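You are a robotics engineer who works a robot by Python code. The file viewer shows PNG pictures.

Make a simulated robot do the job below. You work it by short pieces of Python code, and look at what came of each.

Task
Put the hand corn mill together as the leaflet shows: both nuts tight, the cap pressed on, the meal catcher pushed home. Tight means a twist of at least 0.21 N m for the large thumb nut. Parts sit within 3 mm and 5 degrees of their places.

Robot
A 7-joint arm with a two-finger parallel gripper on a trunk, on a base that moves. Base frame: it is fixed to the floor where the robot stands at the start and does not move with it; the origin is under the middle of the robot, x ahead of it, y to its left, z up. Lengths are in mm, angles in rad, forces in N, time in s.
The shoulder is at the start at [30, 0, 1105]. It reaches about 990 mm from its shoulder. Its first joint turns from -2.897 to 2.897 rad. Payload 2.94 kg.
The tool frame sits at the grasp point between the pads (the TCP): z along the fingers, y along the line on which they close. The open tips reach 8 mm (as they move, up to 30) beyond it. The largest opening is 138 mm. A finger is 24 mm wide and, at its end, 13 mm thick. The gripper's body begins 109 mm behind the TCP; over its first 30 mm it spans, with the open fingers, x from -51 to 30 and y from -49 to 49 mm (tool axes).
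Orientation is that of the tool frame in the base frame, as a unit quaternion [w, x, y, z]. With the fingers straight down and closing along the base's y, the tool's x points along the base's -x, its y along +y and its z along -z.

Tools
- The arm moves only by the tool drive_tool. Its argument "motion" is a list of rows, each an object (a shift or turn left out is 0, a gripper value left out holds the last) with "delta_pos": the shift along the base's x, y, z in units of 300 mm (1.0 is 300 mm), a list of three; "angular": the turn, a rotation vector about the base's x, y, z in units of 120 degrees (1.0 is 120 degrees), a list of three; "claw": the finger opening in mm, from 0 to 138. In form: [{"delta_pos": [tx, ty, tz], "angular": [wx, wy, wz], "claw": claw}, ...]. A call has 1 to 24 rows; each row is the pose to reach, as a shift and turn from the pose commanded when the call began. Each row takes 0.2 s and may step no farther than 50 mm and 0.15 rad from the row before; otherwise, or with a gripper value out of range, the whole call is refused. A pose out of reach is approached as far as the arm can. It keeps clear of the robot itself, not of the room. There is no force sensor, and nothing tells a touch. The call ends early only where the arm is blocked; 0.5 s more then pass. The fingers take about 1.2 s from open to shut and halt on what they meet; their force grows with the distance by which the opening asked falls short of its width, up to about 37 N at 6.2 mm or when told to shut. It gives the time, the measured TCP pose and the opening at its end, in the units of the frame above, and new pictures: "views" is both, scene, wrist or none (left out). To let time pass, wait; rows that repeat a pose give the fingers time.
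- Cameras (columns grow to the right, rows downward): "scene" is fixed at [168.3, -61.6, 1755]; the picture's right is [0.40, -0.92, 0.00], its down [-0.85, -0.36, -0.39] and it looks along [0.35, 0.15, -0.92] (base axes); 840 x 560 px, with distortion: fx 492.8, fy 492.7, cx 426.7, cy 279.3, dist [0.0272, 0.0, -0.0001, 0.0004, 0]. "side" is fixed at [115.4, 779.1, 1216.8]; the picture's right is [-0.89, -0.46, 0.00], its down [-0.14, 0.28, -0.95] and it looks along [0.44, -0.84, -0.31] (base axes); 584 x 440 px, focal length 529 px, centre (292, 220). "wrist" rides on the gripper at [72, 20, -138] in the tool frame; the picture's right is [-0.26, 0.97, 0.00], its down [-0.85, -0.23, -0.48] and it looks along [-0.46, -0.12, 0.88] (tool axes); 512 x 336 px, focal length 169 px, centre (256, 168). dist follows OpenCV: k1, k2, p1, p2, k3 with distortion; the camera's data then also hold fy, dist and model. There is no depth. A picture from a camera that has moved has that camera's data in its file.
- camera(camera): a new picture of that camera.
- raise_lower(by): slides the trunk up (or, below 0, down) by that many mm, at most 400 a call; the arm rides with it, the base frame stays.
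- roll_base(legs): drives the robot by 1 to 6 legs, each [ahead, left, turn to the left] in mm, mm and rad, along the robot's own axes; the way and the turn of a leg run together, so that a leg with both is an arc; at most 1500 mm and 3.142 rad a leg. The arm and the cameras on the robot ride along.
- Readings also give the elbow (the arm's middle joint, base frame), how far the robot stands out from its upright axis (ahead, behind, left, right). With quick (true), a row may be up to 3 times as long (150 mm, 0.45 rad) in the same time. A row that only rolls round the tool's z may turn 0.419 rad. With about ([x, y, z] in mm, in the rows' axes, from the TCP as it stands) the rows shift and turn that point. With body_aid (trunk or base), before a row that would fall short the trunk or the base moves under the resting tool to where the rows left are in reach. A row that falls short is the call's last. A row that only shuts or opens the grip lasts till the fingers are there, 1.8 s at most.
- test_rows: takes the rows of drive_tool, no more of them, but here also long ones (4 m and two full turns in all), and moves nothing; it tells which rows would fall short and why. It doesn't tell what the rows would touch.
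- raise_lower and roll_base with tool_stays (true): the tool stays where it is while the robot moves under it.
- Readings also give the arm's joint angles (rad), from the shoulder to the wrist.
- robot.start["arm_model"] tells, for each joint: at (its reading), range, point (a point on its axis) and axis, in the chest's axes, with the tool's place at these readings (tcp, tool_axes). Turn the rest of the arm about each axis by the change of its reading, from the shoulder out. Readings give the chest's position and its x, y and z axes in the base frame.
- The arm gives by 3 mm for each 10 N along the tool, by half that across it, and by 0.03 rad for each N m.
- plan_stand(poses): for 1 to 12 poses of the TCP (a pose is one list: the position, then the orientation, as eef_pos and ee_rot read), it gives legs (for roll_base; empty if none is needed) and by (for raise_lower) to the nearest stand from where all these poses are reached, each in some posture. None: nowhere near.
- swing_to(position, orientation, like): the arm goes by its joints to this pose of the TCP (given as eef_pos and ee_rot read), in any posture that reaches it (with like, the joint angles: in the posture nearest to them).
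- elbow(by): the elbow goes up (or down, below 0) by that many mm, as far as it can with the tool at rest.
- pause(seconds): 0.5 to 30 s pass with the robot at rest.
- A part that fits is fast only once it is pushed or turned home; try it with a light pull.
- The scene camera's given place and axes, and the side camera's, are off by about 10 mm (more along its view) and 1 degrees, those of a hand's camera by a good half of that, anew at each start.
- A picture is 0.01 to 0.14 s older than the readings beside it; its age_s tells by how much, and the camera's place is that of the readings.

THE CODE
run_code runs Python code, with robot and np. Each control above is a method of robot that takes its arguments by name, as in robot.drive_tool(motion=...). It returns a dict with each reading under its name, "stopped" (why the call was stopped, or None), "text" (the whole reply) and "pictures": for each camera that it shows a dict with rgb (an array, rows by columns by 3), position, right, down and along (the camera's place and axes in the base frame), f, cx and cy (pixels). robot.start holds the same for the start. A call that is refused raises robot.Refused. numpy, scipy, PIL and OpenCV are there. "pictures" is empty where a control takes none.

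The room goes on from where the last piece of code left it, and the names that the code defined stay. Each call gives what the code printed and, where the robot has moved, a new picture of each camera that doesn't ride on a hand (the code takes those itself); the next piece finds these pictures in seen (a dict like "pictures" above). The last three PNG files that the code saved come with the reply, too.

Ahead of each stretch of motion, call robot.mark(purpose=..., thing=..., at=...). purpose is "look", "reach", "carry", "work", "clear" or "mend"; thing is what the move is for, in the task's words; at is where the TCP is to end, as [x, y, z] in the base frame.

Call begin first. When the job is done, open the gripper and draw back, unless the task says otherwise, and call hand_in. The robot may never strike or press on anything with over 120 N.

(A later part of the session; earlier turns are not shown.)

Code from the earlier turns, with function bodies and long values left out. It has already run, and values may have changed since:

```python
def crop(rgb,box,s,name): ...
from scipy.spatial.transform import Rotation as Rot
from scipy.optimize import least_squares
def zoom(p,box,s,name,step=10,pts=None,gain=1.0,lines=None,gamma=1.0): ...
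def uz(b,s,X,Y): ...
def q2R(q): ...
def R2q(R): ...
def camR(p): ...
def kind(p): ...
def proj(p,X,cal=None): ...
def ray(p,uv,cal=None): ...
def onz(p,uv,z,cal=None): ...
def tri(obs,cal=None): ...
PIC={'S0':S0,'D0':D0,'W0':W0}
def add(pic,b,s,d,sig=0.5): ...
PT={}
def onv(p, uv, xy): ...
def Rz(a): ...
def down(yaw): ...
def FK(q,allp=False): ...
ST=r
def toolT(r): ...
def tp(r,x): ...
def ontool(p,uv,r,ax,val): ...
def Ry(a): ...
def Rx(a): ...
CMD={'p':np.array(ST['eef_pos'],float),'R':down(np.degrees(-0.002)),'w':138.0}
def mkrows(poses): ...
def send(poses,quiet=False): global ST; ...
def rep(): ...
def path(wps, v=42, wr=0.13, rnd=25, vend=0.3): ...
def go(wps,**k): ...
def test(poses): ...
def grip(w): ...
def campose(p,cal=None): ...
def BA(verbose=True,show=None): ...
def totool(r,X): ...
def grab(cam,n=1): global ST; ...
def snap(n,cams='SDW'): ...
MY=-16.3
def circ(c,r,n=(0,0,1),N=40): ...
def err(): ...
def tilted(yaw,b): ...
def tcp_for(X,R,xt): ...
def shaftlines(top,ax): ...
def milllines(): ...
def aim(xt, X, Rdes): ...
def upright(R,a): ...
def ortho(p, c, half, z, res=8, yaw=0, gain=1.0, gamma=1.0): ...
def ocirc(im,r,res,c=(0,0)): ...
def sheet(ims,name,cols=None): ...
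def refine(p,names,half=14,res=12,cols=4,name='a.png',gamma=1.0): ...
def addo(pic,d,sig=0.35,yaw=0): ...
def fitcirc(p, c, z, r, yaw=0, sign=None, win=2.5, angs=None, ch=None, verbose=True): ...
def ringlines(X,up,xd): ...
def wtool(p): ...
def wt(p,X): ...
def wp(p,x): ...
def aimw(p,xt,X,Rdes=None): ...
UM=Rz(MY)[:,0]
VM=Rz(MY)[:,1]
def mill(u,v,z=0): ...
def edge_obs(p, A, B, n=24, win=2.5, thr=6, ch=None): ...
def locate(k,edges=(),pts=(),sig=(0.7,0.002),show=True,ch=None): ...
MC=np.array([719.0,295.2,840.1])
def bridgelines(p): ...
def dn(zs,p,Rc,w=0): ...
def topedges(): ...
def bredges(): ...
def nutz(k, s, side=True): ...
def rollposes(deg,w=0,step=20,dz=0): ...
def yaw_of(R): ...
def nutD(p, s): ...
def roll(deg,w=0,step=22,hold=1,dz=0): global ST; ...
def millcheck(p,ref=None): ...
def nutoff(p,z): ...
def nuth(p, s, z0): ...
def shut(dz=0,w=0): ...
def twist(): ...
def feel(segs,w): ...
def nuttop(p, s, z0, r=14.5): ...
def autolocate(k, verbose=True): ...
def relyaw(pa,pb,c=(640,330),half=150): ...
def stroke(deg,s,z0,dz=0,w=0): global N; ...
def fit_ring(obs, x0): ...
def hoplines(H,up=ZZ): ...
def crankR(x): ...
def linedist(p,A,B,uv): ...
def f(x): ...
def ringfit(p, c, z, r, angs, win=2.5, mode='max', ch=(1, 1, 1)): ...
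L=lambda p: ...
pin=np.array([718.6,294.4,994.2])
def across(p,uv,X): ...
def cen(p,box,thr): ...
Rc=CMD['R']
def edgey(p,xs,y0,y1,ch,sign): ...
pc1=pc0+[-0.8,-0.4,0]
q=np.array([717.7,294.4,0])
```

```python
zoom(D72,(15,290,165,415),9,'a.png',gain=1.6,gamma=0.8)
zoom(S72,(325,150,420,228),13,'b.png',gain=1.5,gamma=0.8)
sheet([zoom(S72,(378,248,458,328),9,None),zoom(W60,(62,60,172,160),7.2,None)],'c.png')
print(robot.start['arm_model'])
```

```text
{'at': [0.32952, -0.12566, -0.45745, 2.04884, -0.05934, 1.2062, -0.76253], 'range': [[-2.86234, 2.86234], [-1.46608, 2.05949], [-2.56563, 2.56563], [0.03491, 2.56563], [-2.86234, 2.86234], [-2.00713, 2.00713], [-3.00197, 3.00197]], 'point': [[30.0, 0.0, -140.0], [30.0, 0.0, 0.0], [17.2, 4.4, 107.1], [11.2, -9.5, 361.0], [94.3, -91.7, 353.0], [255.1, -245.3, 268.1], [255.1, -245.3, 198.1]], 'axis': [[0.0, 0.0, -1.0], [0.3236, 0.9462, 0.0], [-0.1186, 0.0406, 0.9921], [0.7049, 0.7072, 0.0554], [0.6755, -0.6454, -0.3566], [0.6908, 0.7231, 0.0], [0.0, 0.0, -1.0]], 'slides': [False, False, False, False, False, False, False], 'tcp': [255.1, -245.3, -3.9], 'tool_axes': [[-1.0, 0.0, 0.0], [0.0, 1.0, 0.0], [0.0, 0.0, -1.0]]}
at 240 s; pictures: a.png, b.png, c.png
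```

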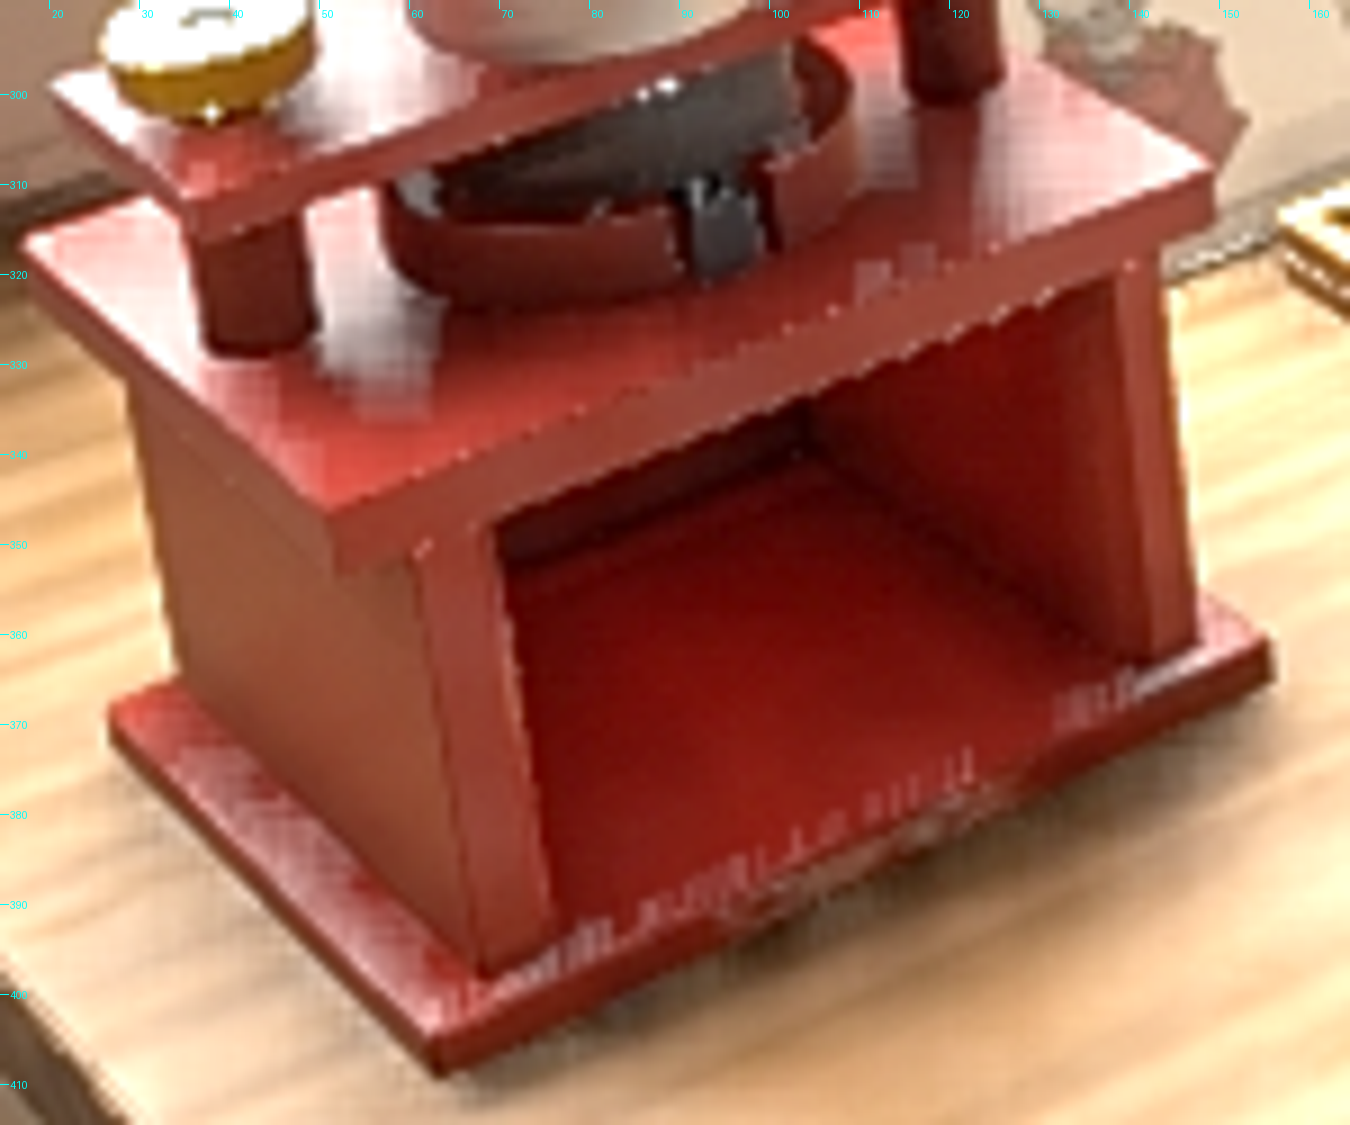

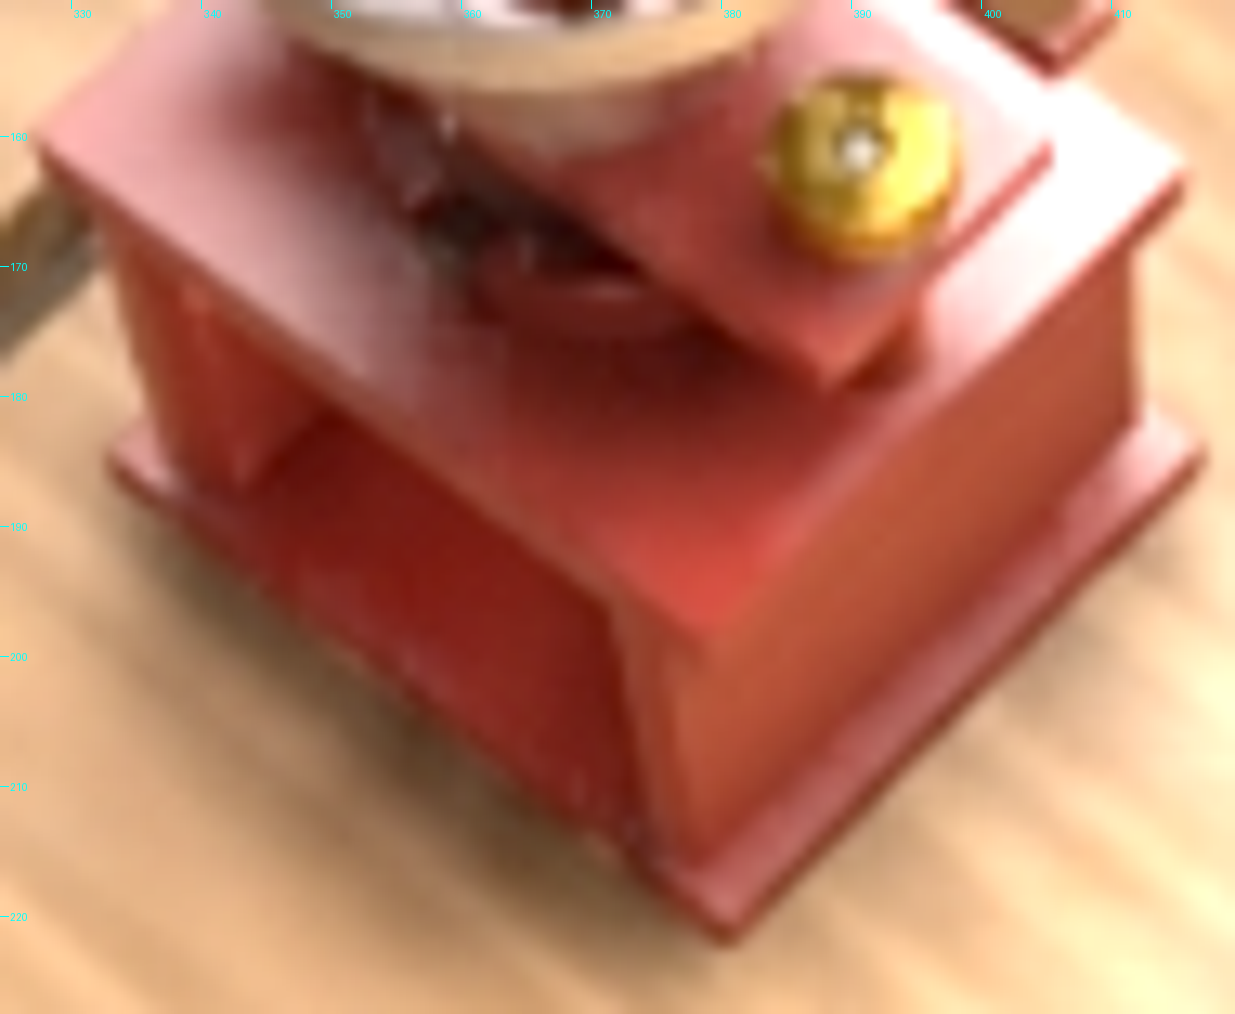

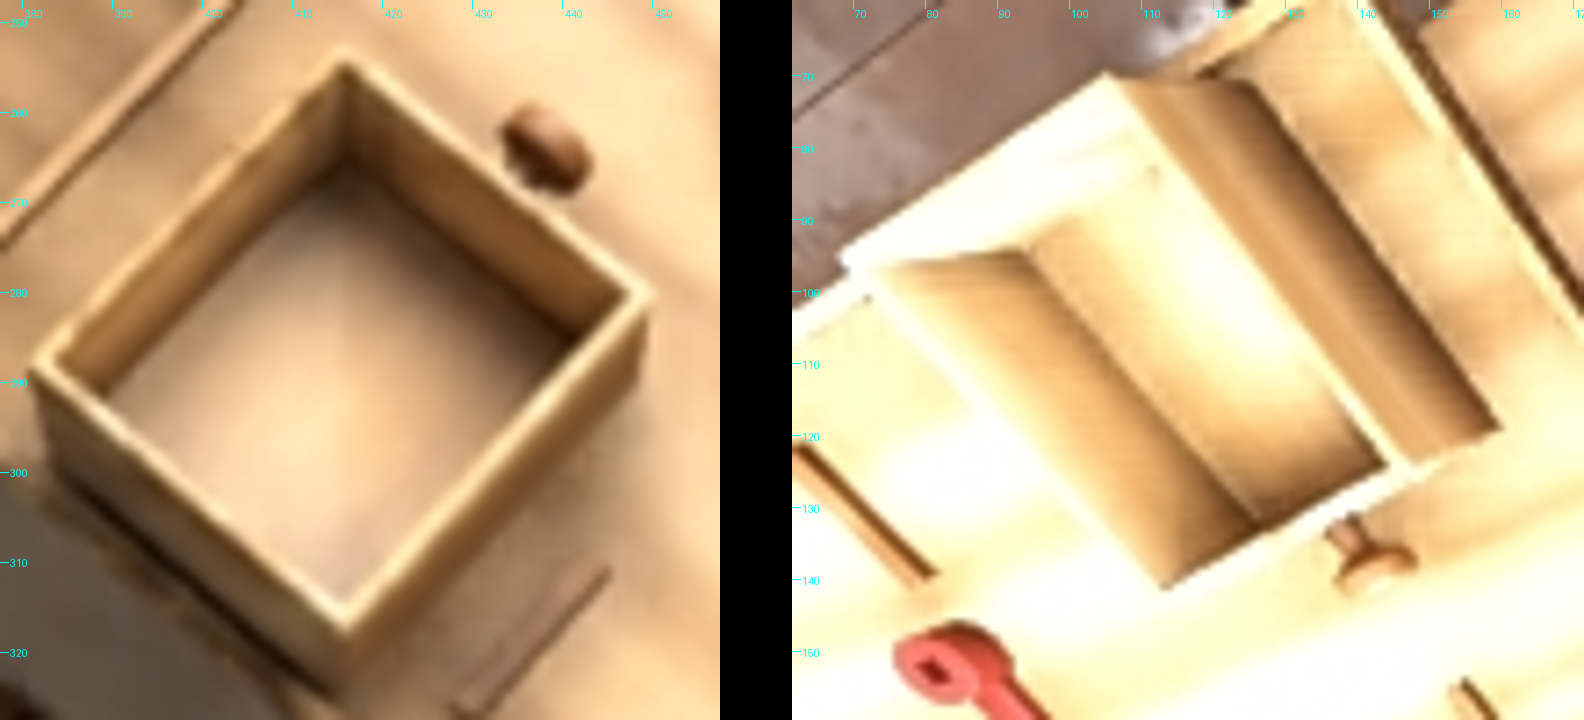

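```python
def mc(X): d=np.array(X)-MC; return np.array([d@UM,d@VM,X[2]]).round(1)
b=(15,290)
for n,(X,Y) in dict(baseFL=(438,1038),baseFR=(1268,638),LoutBot=(484,975),LinBot=(557,938),RinBot=(1152,662),RoutBot=(1197,640),backR=(805,445),LbackOut=(178,672),baseBL=(108,708)).items():
    print(n,mc(onz(D72,uz(b,9,X,Y),748.9)))
for n,(X,Y) in dict(Lout=(415,565),Lin=(494,523),Rin=(1113,272),Rout=(1160,250),plFL=(337,570),plFR=(1214,212)).items():
    r=ray(D72,uz(b,9,X,Y)); 
    print(n,[mc(onz(D72,uz(b,9,X,Y),z)) for z in (828,830)])
b=(325,150)
for n,(X,Y) in dict(baseFL=(112,455),baseFR=(725,925),LinBot=(243,485),RoutBot=(690,860),RbackOut=(1140,425)).items():
    print('S',n,mc(onz(S72,uz(b,13,X,Y),748.9)))
print([k for k in PIC if k[0]=='W'])
```

```text
baseFL [-63.9  73.1 748.9]
baseFR [-62.5 -74.7 748.9]
LoutBot [-54.1  61.5 748.9]
LinBot [-53.4  49.4 748.9]
RinBot [-54.2 -56.8 748.9]
RoutBot [-54.  -65.8 748.9]
backR [ 56.6 -50.1 748.9]
LbackOut [ 66.   61.2 748.9]
baseBL [ 63.7  73.8 748.9]
Lout [array([-62.6,  64.8, 828. ]), array([-65.9,  66. , 830. ])]
Lin [array([-59.9,  51.5, 828. ]), array([-63.2,  52.7, 830. ])]
Rin [array([-59.5, -54.5, 828. ]), array([-62.9, -52.7, 830. ])]
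Rout [array([-58.6, -63.9, 828. ]), array([-62. , -62.1, 830. ])]
plFL [array([-55.4,  73.4, 828. ]), array([-58.8,  74.6, 830. ])]
plFR [array([-53.6, -77.5, 828. ]), array([-56.9, -75.6, 830. ])]
S baseFL [-63.1  73.4 748.9]
S baseFR [-63.6 -73.5 748.9]
S LinBot [-52.6  51.3 748.9]
S RoutBot [-57.9 -60.3 748.9]
S RbackOut [ 60.3 -62.8 748.9]
['W0', 'W1', 'W2', 'W3', 'W4', 'W5', 'W6', 'W7', 'W8', 'W9', 'W10', 'W11', 'W12', 'W13', 'W14', 'W15', 'W16', 'W17', 'W18', 'W19', 'W20', 'W21', 'W22', 'W23', 'W24', 'W25', 'W26', 'W27', 'W28', 'W29', 'W30', 'W31', 'W32', 'W33', 'W34', 'W35', 'W36', 'W37', 'W38', 'W39', 'W40', 'W41', 'W42', 'W43', 'W44', 'W45', 'W46', 'W47', 'W48', 'W49', 'W50', 'W51', 'W52', 'W54', 'W55', 'W56', 'W57', 'W58', 'W59', 'W60', 'W61', 'W62', 'W63', 'W64', 'W65', 'W66', 'W67', 'W68', 'W69', 'W70', 'W71', 'W72', 'W73', 'W74', 'W75', 'W76', 'W77', 'W78', 'W79', 'W81', 'W82', 'W83']
at 240 s; pictures: none, as the robot has not moved
```

```python
dc=(PT['dBL']+PT['dBR']+PT['dFL']+PT['dFR'])/4
dv=(PT['dBL']+PT['dBR']-PT['dFL']-PT['dFR'])/2; DY=np.degrees(np.arctan2(dv[1],dv[0])); DU=Rz(DY)[:,0]; DV=Rz(DY)[:,1]
print(dc,DY)
def dr(u,v,z): return np.array([dc[0],dc[1],0])+u*DU+v*DV+[0,0,z]
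kb=dr(70,0,773)
c=[]
for k,p in PIC.items():
    if k[0]!='W': continue
    uv=proj(p,kb); d=np.linalg.norm(kb-p['position']); 
    if 10<uv[0]<500 and 10<uv[1]<240 and (kb-p['position'])@np.array(p['along'])>0: c.append((round(d),k,uv.round(),((np.array(p['position'])-kb)@np.stack([DU,DV,[0,0,1]],1)).round()))
c.sort(key=lambda x:x[0])
for x in c[:14]: print(x)
sheet([zoom(PIC[x[1]],(x[2][0]-30,x[2][1]-30,x[2][0]+30,x[2][1]+30),7,None) for x in c[:12]],'a.png',cols=4)
```

```text
[511.06117118  98.48861637 798.59333767] -17.675769917215437
(201, 'W7', array([358.,  46.]), array([ 72.,  60., 177.]))
(205, 'W14', array([368., 183.]), array([ 69., -89., 171.]))
(218, 'W63', array([454., 105.]), array([ -74., -148.,  143.]))
(219, 'W64', array([456., 106.]), array([ -75., -149.,  142.]))
(242, 'W8', array([335.,  53.]), array([ 72.,  59., 224.]))
(244, 'W13', array([346., 173.]), array([ 68., -88., 217.]))
(245, 'W6', array([338.,  50.]), array([ 74.,  63., 225.]))
(249, 'W62', array([412., 100.]), array([ -75., -148.,  186.]))
(253, 'W65', array([410.,  97.]), array([ -73., -150.,  191.]))
(277, 'W18', array([250., 219.]), array([ -60., -189.,  193.]))
(300, 'W3', array([209.,  83.]), array([ 14.,  73., 290.]))
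(327, 'W40', array([144.,  31.]), array([ -0., 166., 282.]))
(327, 'W41', array([143.,  33.]), array([ -1., 166., 282.]))
(345, 'W36', array([380.,  96.]), array([132., 150., 281.]))
at 240 s; pictures: a.png
```

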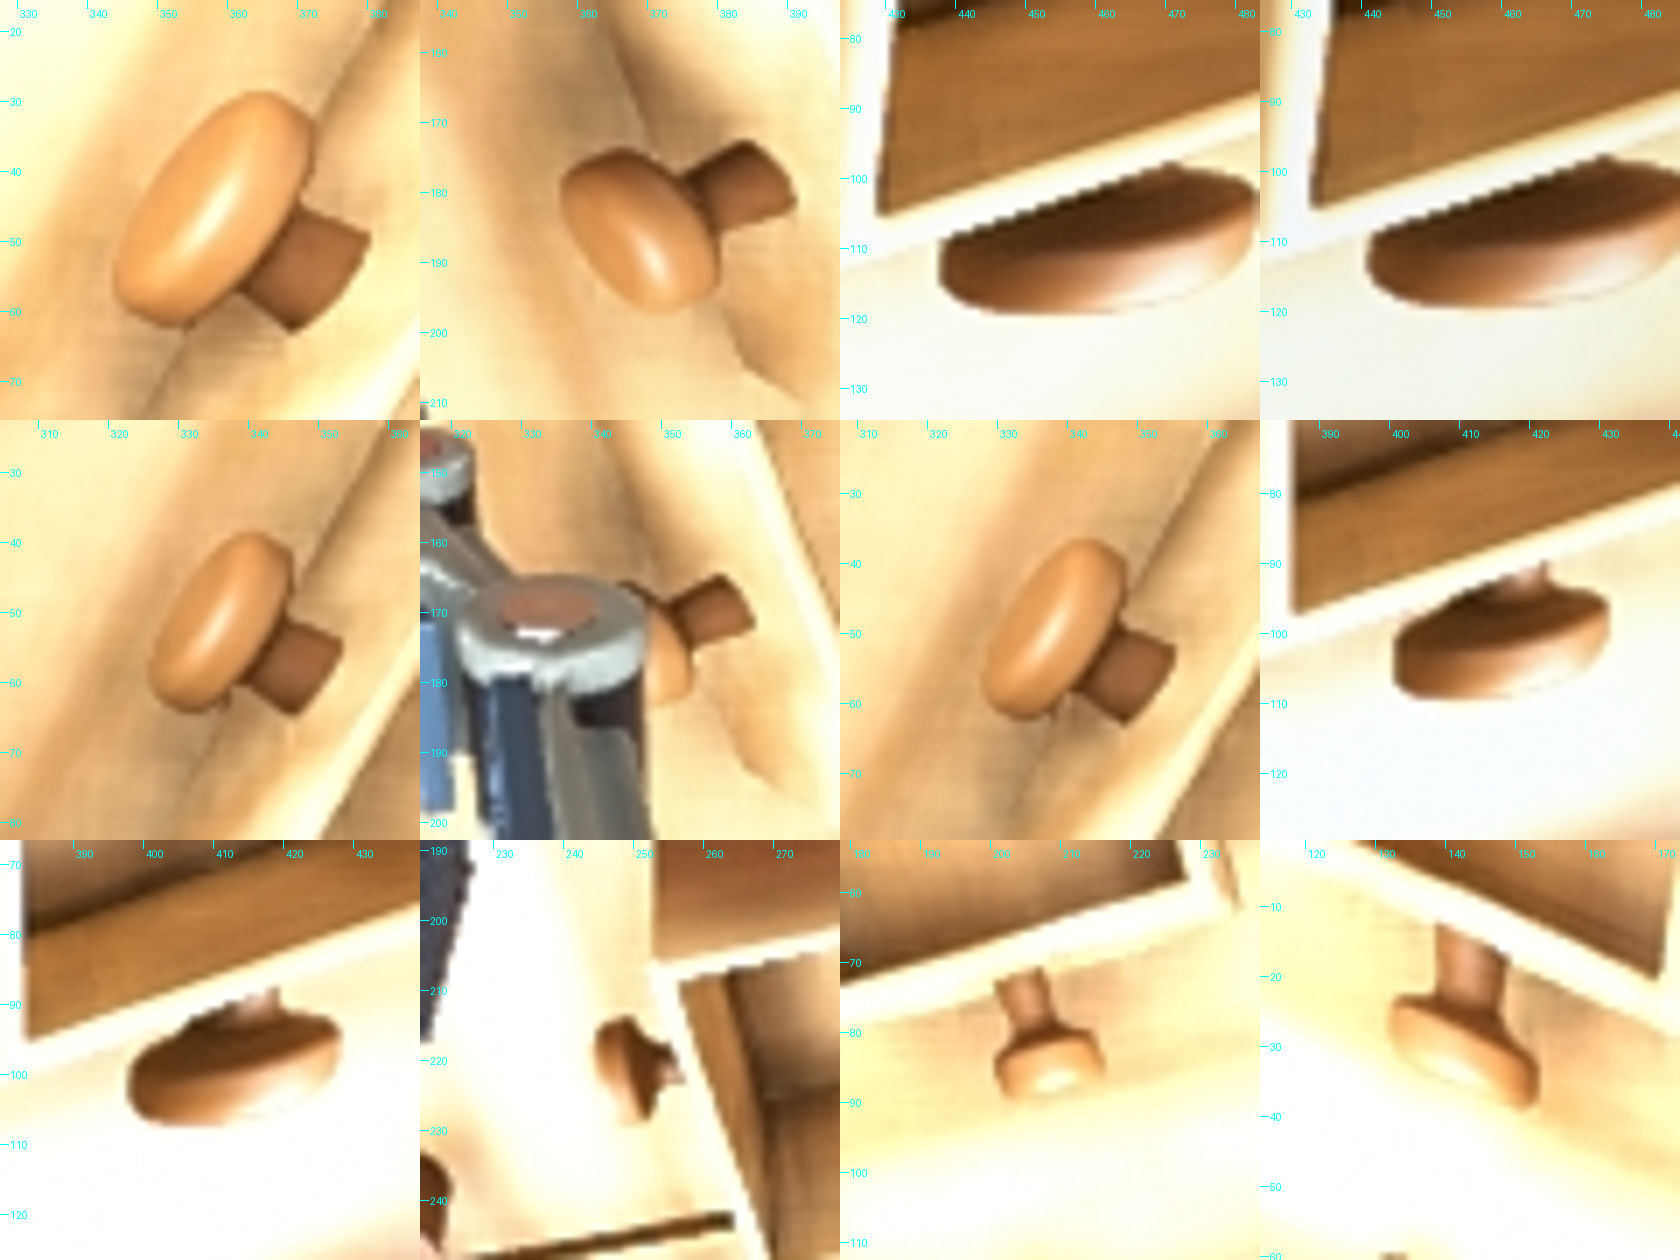

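```python
def dcoord(X): d=np.array(X)-dc; return np.array([d@DU,d@DV,X[2]]).round(1)
def tri2(obs):
    s=least_squares(lambda X:np.concatenate([proj(p,X)-uv for p,uv in obs]),kb); return s.x,s.fun.round(1)
K,f=tri2([(W7,(358.3,45.3)),(W14,(368.6,185.3)),(W8,(336,51.5)),(W3,(208.5,84)),(W40,(142.6,30.8)),(S72,(438.3,264.2))]); print(dcoord(K),f)
def dlines(u0=-53.3,u1=53.3,hv=47.3,z0=746.4,z1=798.4,f=dr):
    L=[[f(u0,-hv,z),f(u1,-hv,z),f(u1,hv,z),f(u0,hv,z),f(u0,-hv,z)] for z in (z0,z1)]
    L+=[[f(u,v,z0),f(u,v,z1)] for u in (u0,u1) for v in (-hv,hv)]
    return [np.array(l) for l in L]
L=dlines()+[circ(K,12,DU)]
ims=[]
for p,box,s in ((W14,(330,110,512,292),4.4),(W3,(130,0,260,130),6.1),(D72,(220,280,320,380),8),(W60,(62,60,172,170),7.2)):
    ims.append(zoom(p,box,s,None,lines=[proj(p,l) for l in L],step=0))
sheet(ims,'a.png',cols=2)
ortho(W3,K,25,K[2],14,DY).save('b.png')
```

```text
[ 71.2   0.3 776.5] [ 0.9 -0.3 -0.  -0.3 -0.9  0.8  0.2  0.1 -0.2  0.4 -0.3  0.3]
at 240 s; pictures: a.png, b.png
```

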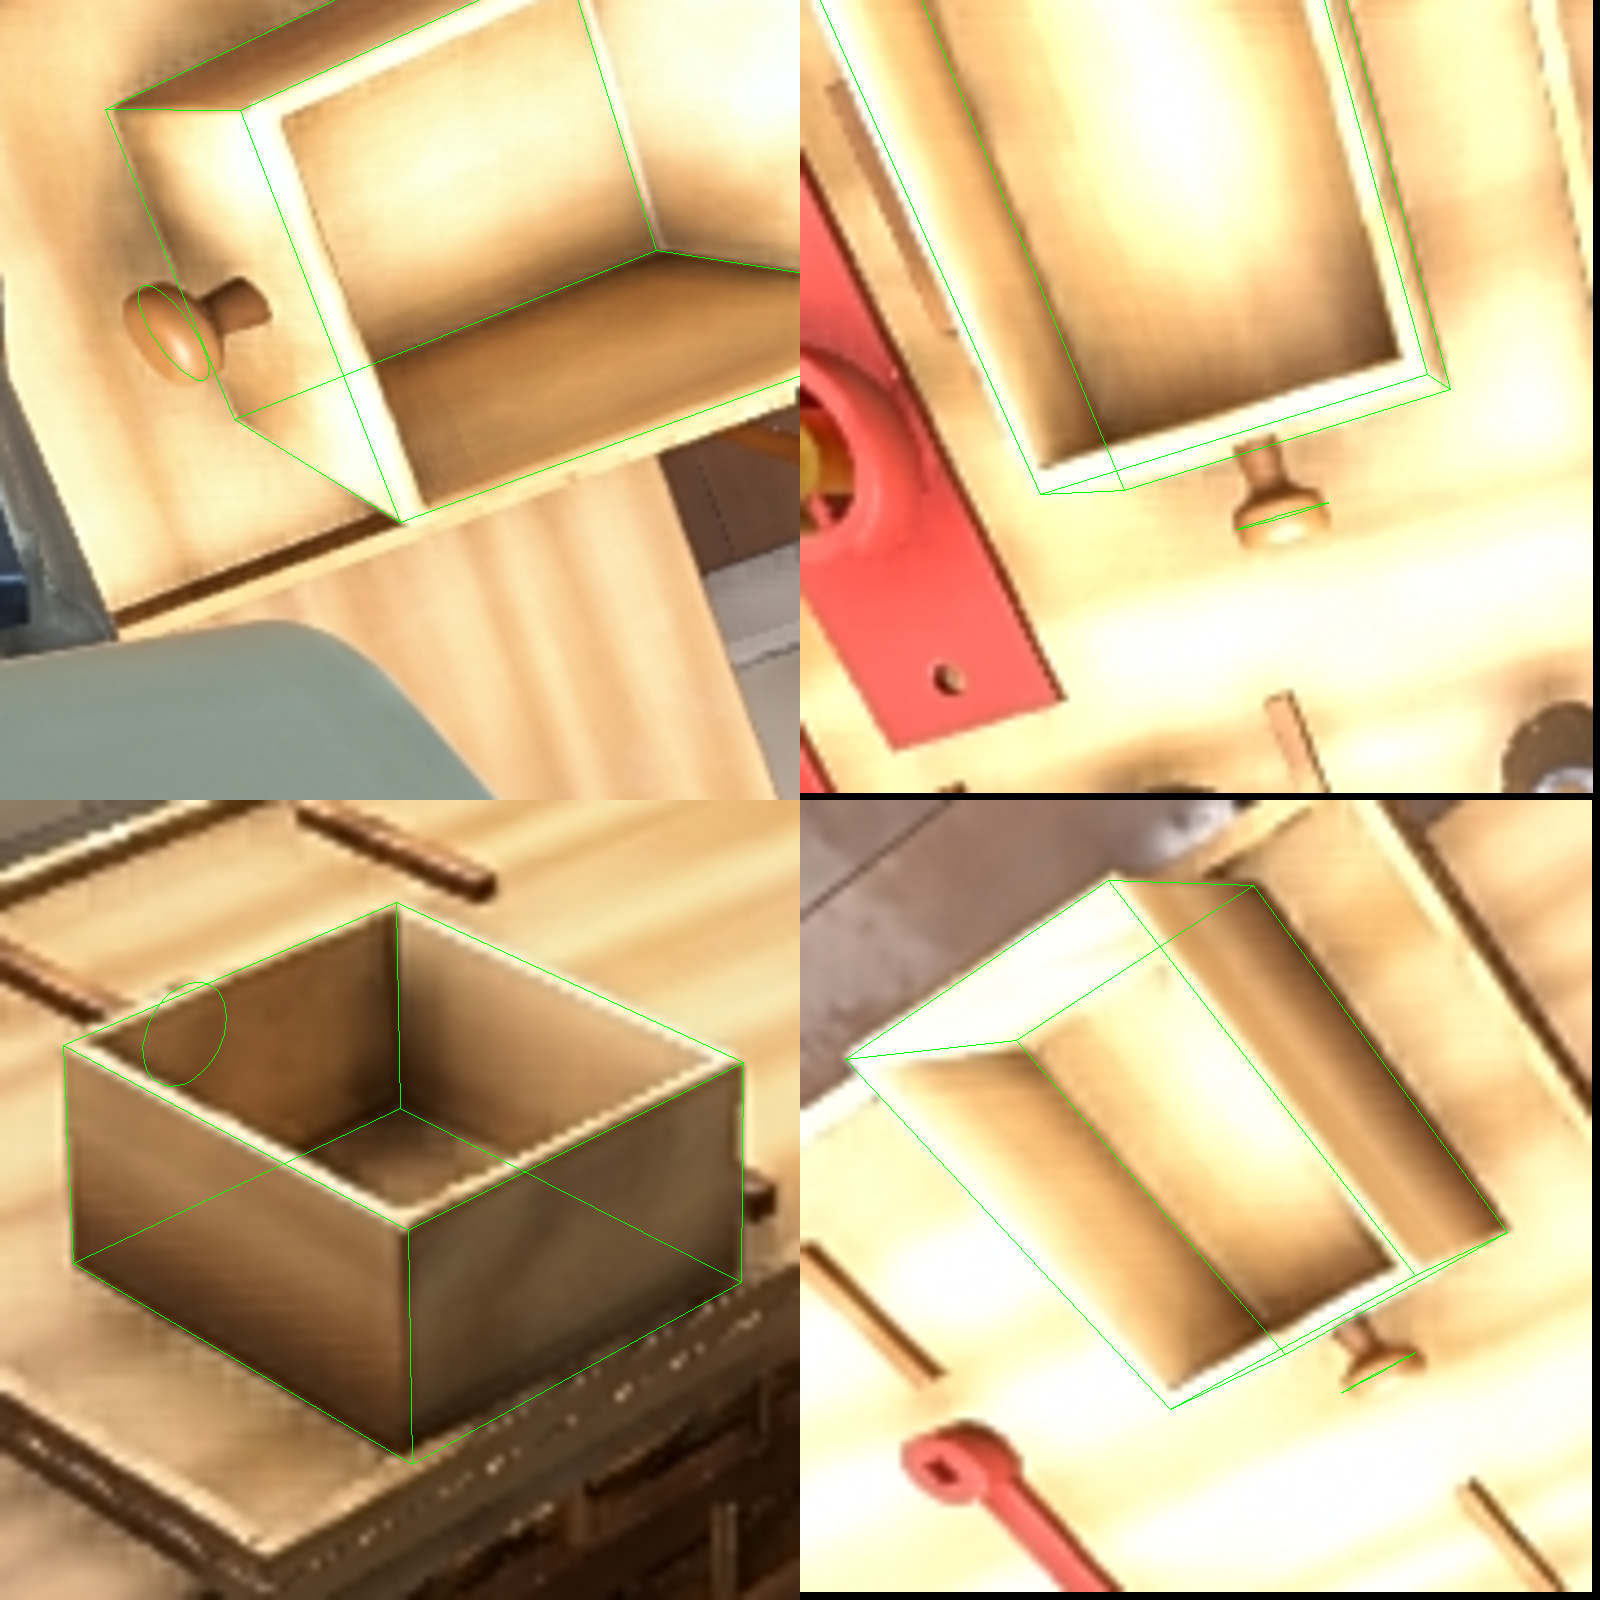

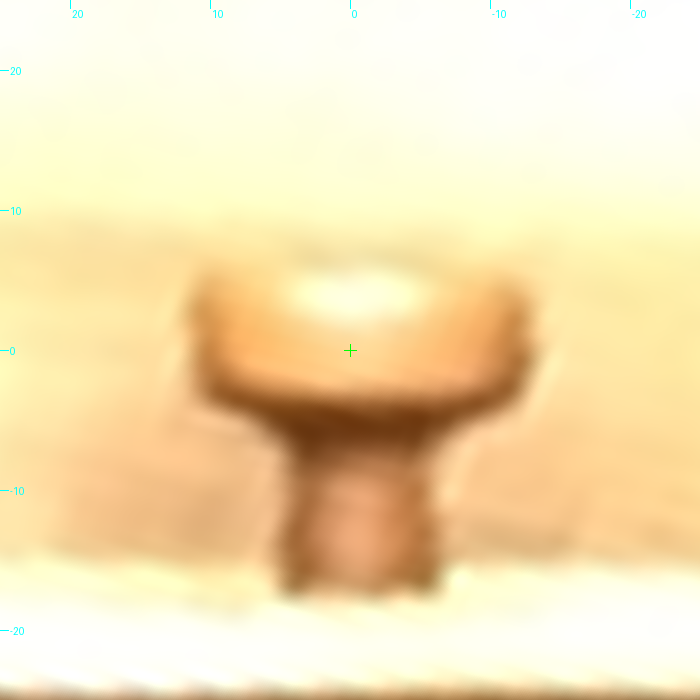

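```python
print(ST['text'])
AM=robot.start['arm_model']
def FK(q,chest=None):
    pts=np.array(AM['point'],float); ax=np.array(AM['axis'],float); T=np.eye(4); J=[]
    for i in range(7):
        a=ax[i]/np.linalg.norm(ax[i]); R=Rot.from_rotvec(a*(q[i]-AM['at'][i])).as_matrix()
        J.append((T[:3,:3]@pts[i]+T[:3,3],T[:3,:3]@a))
        M=np.eye(4); M[:3,:3]=R; M[:3,3]=pts[i]-R@pts[i]; T=T@M
    p=T[:3,:3]@np.array(AM['tcp'])+T[:3,3]; R=T[:3,:3]@np.array(AM['tool_axes']).T
    return p+chest,R,[(a+chest,b) for a,b in J]
print([k for k in ST if k not in('text','pictures')])
```

```text
time: 239.7
eef_pos: [718.7, 295.0, 1030.8]
ee_rot: [0.005, 0.299, 0.954, 0.003]
gripper_width: 0.1
joint angles: [-0.339, 0.524, -0.312, 1.456, 0.168, 1.176, 0.611]
elbow: [381.6, 287.6, 1400.6]
joints allow a turn about the tool's z of: [2.967, -4.363]
trunk travel left (down, up): [-325.0, 129.0]
robot x, y, heading: [153.7, 233.0, -0.002]
stands out: [618.0, 283.0, 283.0, 283.0]
chest position: [148.9, 227.7, 1105.2]
chest axes: [[1.0, 0.0, 0.0031], [0.0, 1.0, 0.0003], [-0.0031, -0.0003, 1.0]]
['stopped', 'time', 'eef_pos', 'ee_rot', 'gripper_width', 'joint angles', 'elbow', "joints allow a turn about the tool's z of", 'trunk travel left (down, up)', 'robot x, y, heading', 'stands out', 'chest position', 'chest axes']
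at 240 s; pictures: none, as the robot has not moved
```

```python
def simik(q,poses,chest):
    q=np.array(q,float); out=[]
    for p,R,w in poses:
        for it in range(30):
            p0,R0_,J=FK(q,chest); e=np.concatenate([(p-p0)/300,Rot.from_matrix(R@R0_.T).as_rotvec()])
            if np.abs(e).max()<1e-4: break
            Jm=np.array([np.concatenate([np.cross(a,p0-o)/300,a]) for o,a in J]).T
            q=q+Jm.T@np.linalg.solve(Jm@Jm.T+1e-4*np.eye(6),e)
        out.append(q.copy())
    return np.array(out)
ch=np.array(ST['chest position']); q0=ST['joint angles']
print(FK(q0,ch)[0])
B=20
Rg=tilted(DY-180,B); Ri=tilted(MY,B)
padc=dr(33,0,780); tg=padc+Rg[:,2]*(16-25.5)
print('grasp',tg,Rg[:,2])
xd=(dr(0,0,746.4)-tg)@Rg   # drawer's bottom centre in the tool
def tcp_drawer(u_rear,z): X=mill(u_rear-53.3,-1); X[2]=z; return X-Ri@xd
print(tcp_drawer(-75,757),tcp_drawer(3,749.3))
C0=dict(CMD)
for dz in (0,-150):
    CMD.update(C0)
    P1=path([(CMD['p']+[0,0,50],None,0),((600,230,1080),tilted(-85,6),60),((565,140,1030),tilted(-145,14),100),(tg-Rg[:,2]*60+[0,0,-dz],Rg,120)])
    Q=simik(q0,P1,ch); print(dz,len(P1),Q[-1].round(2))
    CMD.update(p=tg,R=Rg,w=0); c2=ch+[0,0,dz]
    q1=simik(Q[-1],[(tg-Rg[:,2]*60,Rg,0),(tg,Rg,0)],c2)[-1]; print(' grasp',q1.round(2))
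    P2=path([(tg+[0,0,50],None,0),((530,170,850),tilted(-138,B),0),((520,270,845),tilted(-78,B),0),(tcp_drawer(-90,770),Ri,0),(tcp_drawer(3,749.3),Ri,0),(tcp_drawer(70,749.3),Ri,0)])
    Q=simik(q1,P2,c2); print(Q[::3].round(2)); print(Q[-1].round(2))
CMD.update(C0)
```

```text
[ 719.22852397  294.58630288 1029.06858338]
grasp [545.59903713  87.48226866 788.9270799 ] [-0.32587336  0.10384763 -0.93969262]
[560.78414863 340.4236747  799.5270799 ] [635.64896141 318.53167141 791.8270799 ]
0 26 [-0.16  0.85 -0.71  1.76  0.52  1.12  2.67]
 grasp [-0.14  0.93 -0.65  1.82  0.59  0.98  2.62]
[[-0.16  0.89 -0.67  1.83  0.57  1.01  2.63]
 [-0.26  0.79 -0.68  1.89  0.44  1.    2.54]
 [-0.39  0.72 -0.65  1.97  0.31  0.9   2.38]
 [-0.52  0.65 -0.61  2.07  0.17  0.79  2.25]
 [-0.64  0.59 -0.57  2.16  0.03  0.67  2.14]
 [-0.76  0.54 -0.54  2.25 -0.11  0.55  2.04]
 [-0.87  0.51 -0.51  2.32 -0.26  0.42  1.93]
 [-0.91  0.52 -0.49  2.37 -0.42  0.25  1.79]
 [-0.95  0.55 -0.51  2.41 -0.6   0.07  1.65]
 [-0.77  0.63 -0.42  2.31 -0.77 -0.02  1.51]
 [-0.31  0.72 -0.09  2.02 -0.85  0.16  1.36]]
[-0.26  0.73 -0.05  1.98 -0.84  0.19  1.33]
-150 26 [-0.26  0.61 -0.85  1.67  0.36  1.41  2.75]
 grasp [-0.26  0.65 -0.82  1.81  0.4   1.26  2.72]
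[[-0.27  0.62 -0.84  1.79  0.38  1.29  2.73]
 [-0.37  0.52 -0.83  1.81  0.25  1.31  2.64]
 [-0.5   0.43 -0.78  1.89  0.11  1.24  2.49]
 [-0.62  0.33 -0.72  1.98 -0.04  1.16  2.35]
 [-0.73  0.24 -0.65  2.07 -0.17  1.08  2.23]
 [-0.82  0.16 -0.57  2.16 -0.29  0.99  2.09]
 [-0.88  0.1  -0.5   2.23 -0.39  0.9   1.93]
 [-0.9   0.08 -0.46  2.29 -0.46  0.75  1.68]
 [-0.9   0.07 -0.43  2.34 -0.48  0.59  1.38]
 [-0.78  0.19 -0.42  2.27 -0.32  0.44  0.92]
 [-0.51  0.4  -0.33  2.   -0.1   0.46  0.6 ]]
[-0.48  0.42 -0.31  1.96 -0.09  0.47  0.57]
at 240 s; pictures: none, as the robot has not moved
```

```python
hov=tg-Rg[:,2]*60
P1=path([(CMD['p']+[0,0,62],None,0),((655,225,1088),tilted(-85,3),45),((590,130,1055),tilted(-145,12),95),(hov+[0,0,150],Rg,122)],v=45,wr=0.145)
print(len(P1))
print(robot.test_rows(motion=mkrows(P1[:24]))['text'])
print(robot.test_rows(motion=mkrows(P1[3::2][-12:]))['text'])
```

```text
24
every row is in reach
every row is in reach
at 240 s; pictures: scene, side
```

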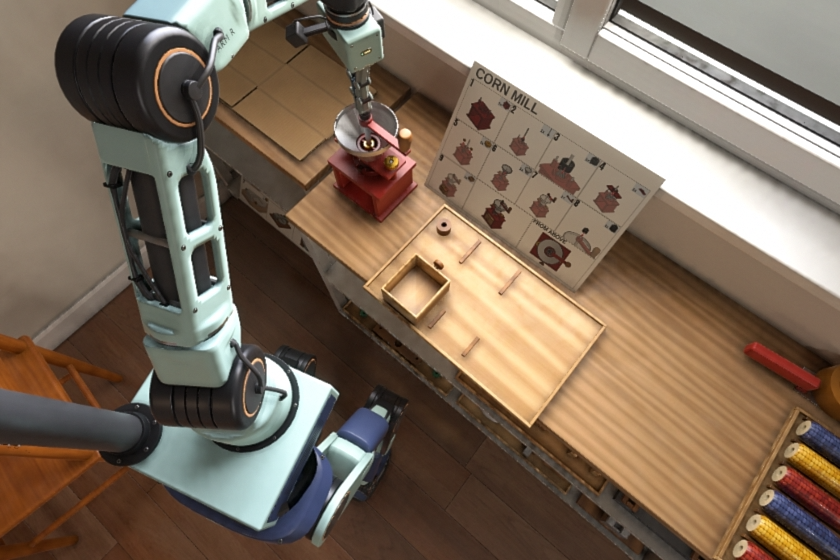

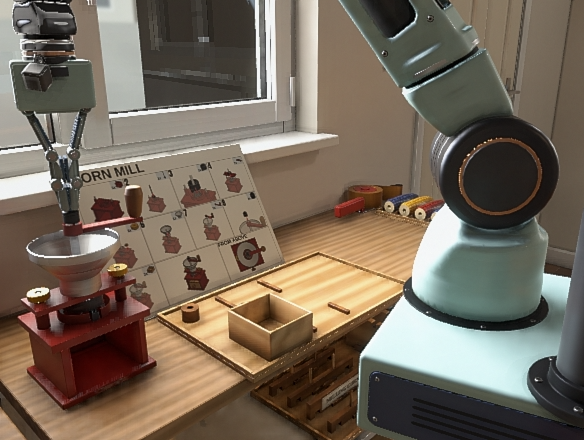

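```python
robot.mark(purpose="reach",thing="meal catcher",at=tg.round(1).tolist())
send(P1)
snap(84)
print(ST['text'])
zoom(D84,(15,170,165,320),7,'a.png')
zoom(W84,(0,0,512,336),2.5,'b.png',step=50,lines=[proj(W84,l) for l in dlines()])
```

```text
t 245.5 pos [565.5  81.1 994.1] err [ 0.3 -0.2 -1.2] rot err deg [ 0.16 -0.22  0.24] w 122.4 q [-0.288, 0.635, -0.906, 1.679, 0.396, 1.421, 2.714]
t 245.5 pos [565.5  81.1 994.1] err [ 0.3 -0.2 -1.2] rot err deg [ 0.16 -0.22  0.24] w 122.4 q [-0.288, 0.635, -0.906, 1.679, 0.396, 1.421, 2.714]
time: 245.5
eef_pos: [565.5, 81.1, 994.1]
ee_rot: [-0.028, 0.974, -0.149, -0.17]
gripper_width: 122.4
joint angles: [-0.288, 0.635, -0.906, 1.679, 0.396, 1.421, 2.714]
elbow: [409.5, 265.1, 1384.7]
joints allow a turn about the tool's z of: [0.873, -6.283]
trunk travel left (down, up): [-325.0, 129.0]
robot x, y, heading: [153.7, 233.0, -0.002]
stands out: [561.0, 283.0, 283.0, 283.0]
chest position: [152.2, 228.7, 1105.7]
chest axes: [[1.0, 0.0, 0.0], [0.0, 1.0, 0.0], [0.0, 0.0, 1.0]]
at 245 s; pictures: scene, side, a.png, b.png
```

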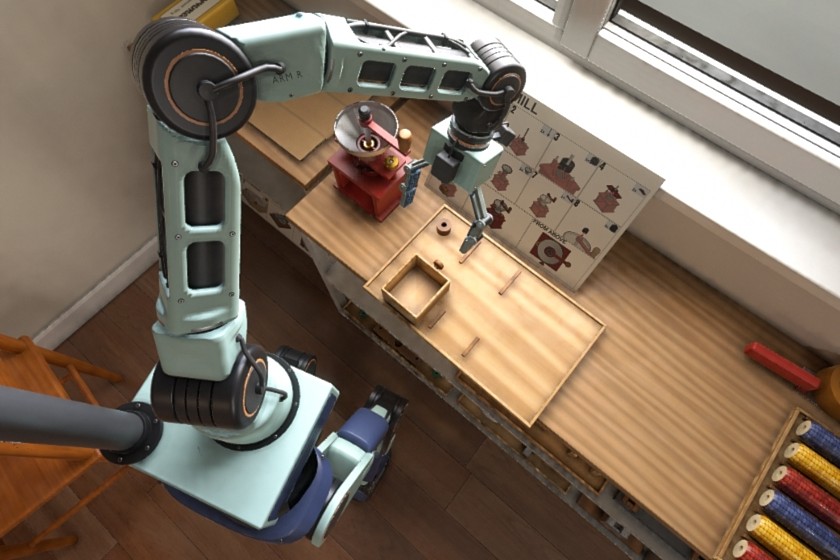

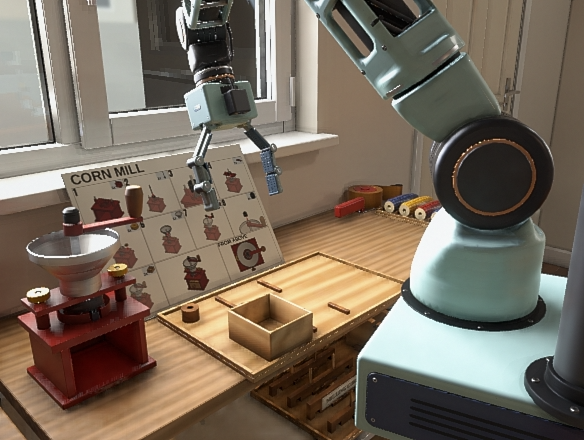

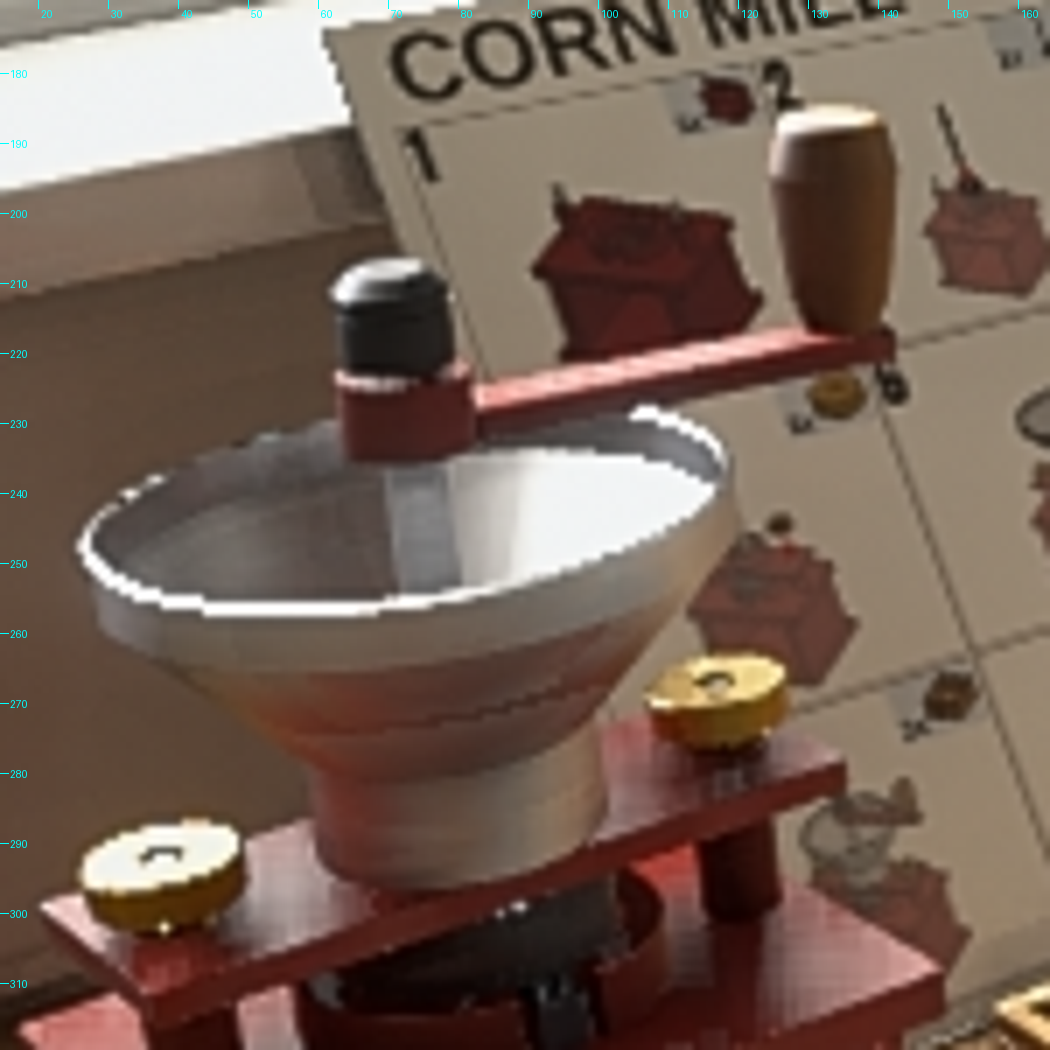

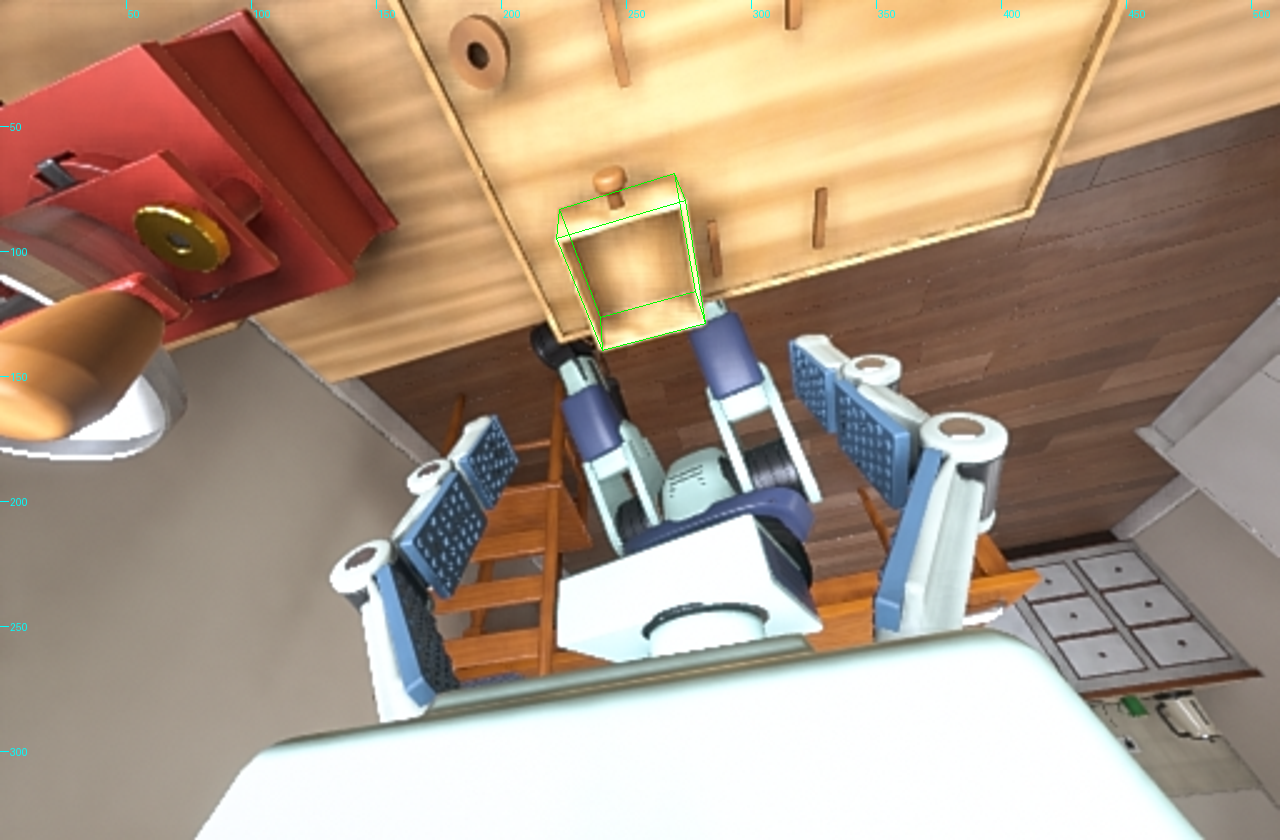

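```python
zoom(S84,(200,320,460,560),4,'a.png',step=20,gain=1.5,gamma=0.8)
zoom(W84,(195,105,345,265),6,'b.png',step=20)
zoom(W66,(0,100,220,300),4.5,'c.png',step=20)
```

```text
at 245 s; pictures: a.png, b.png, c.png
```

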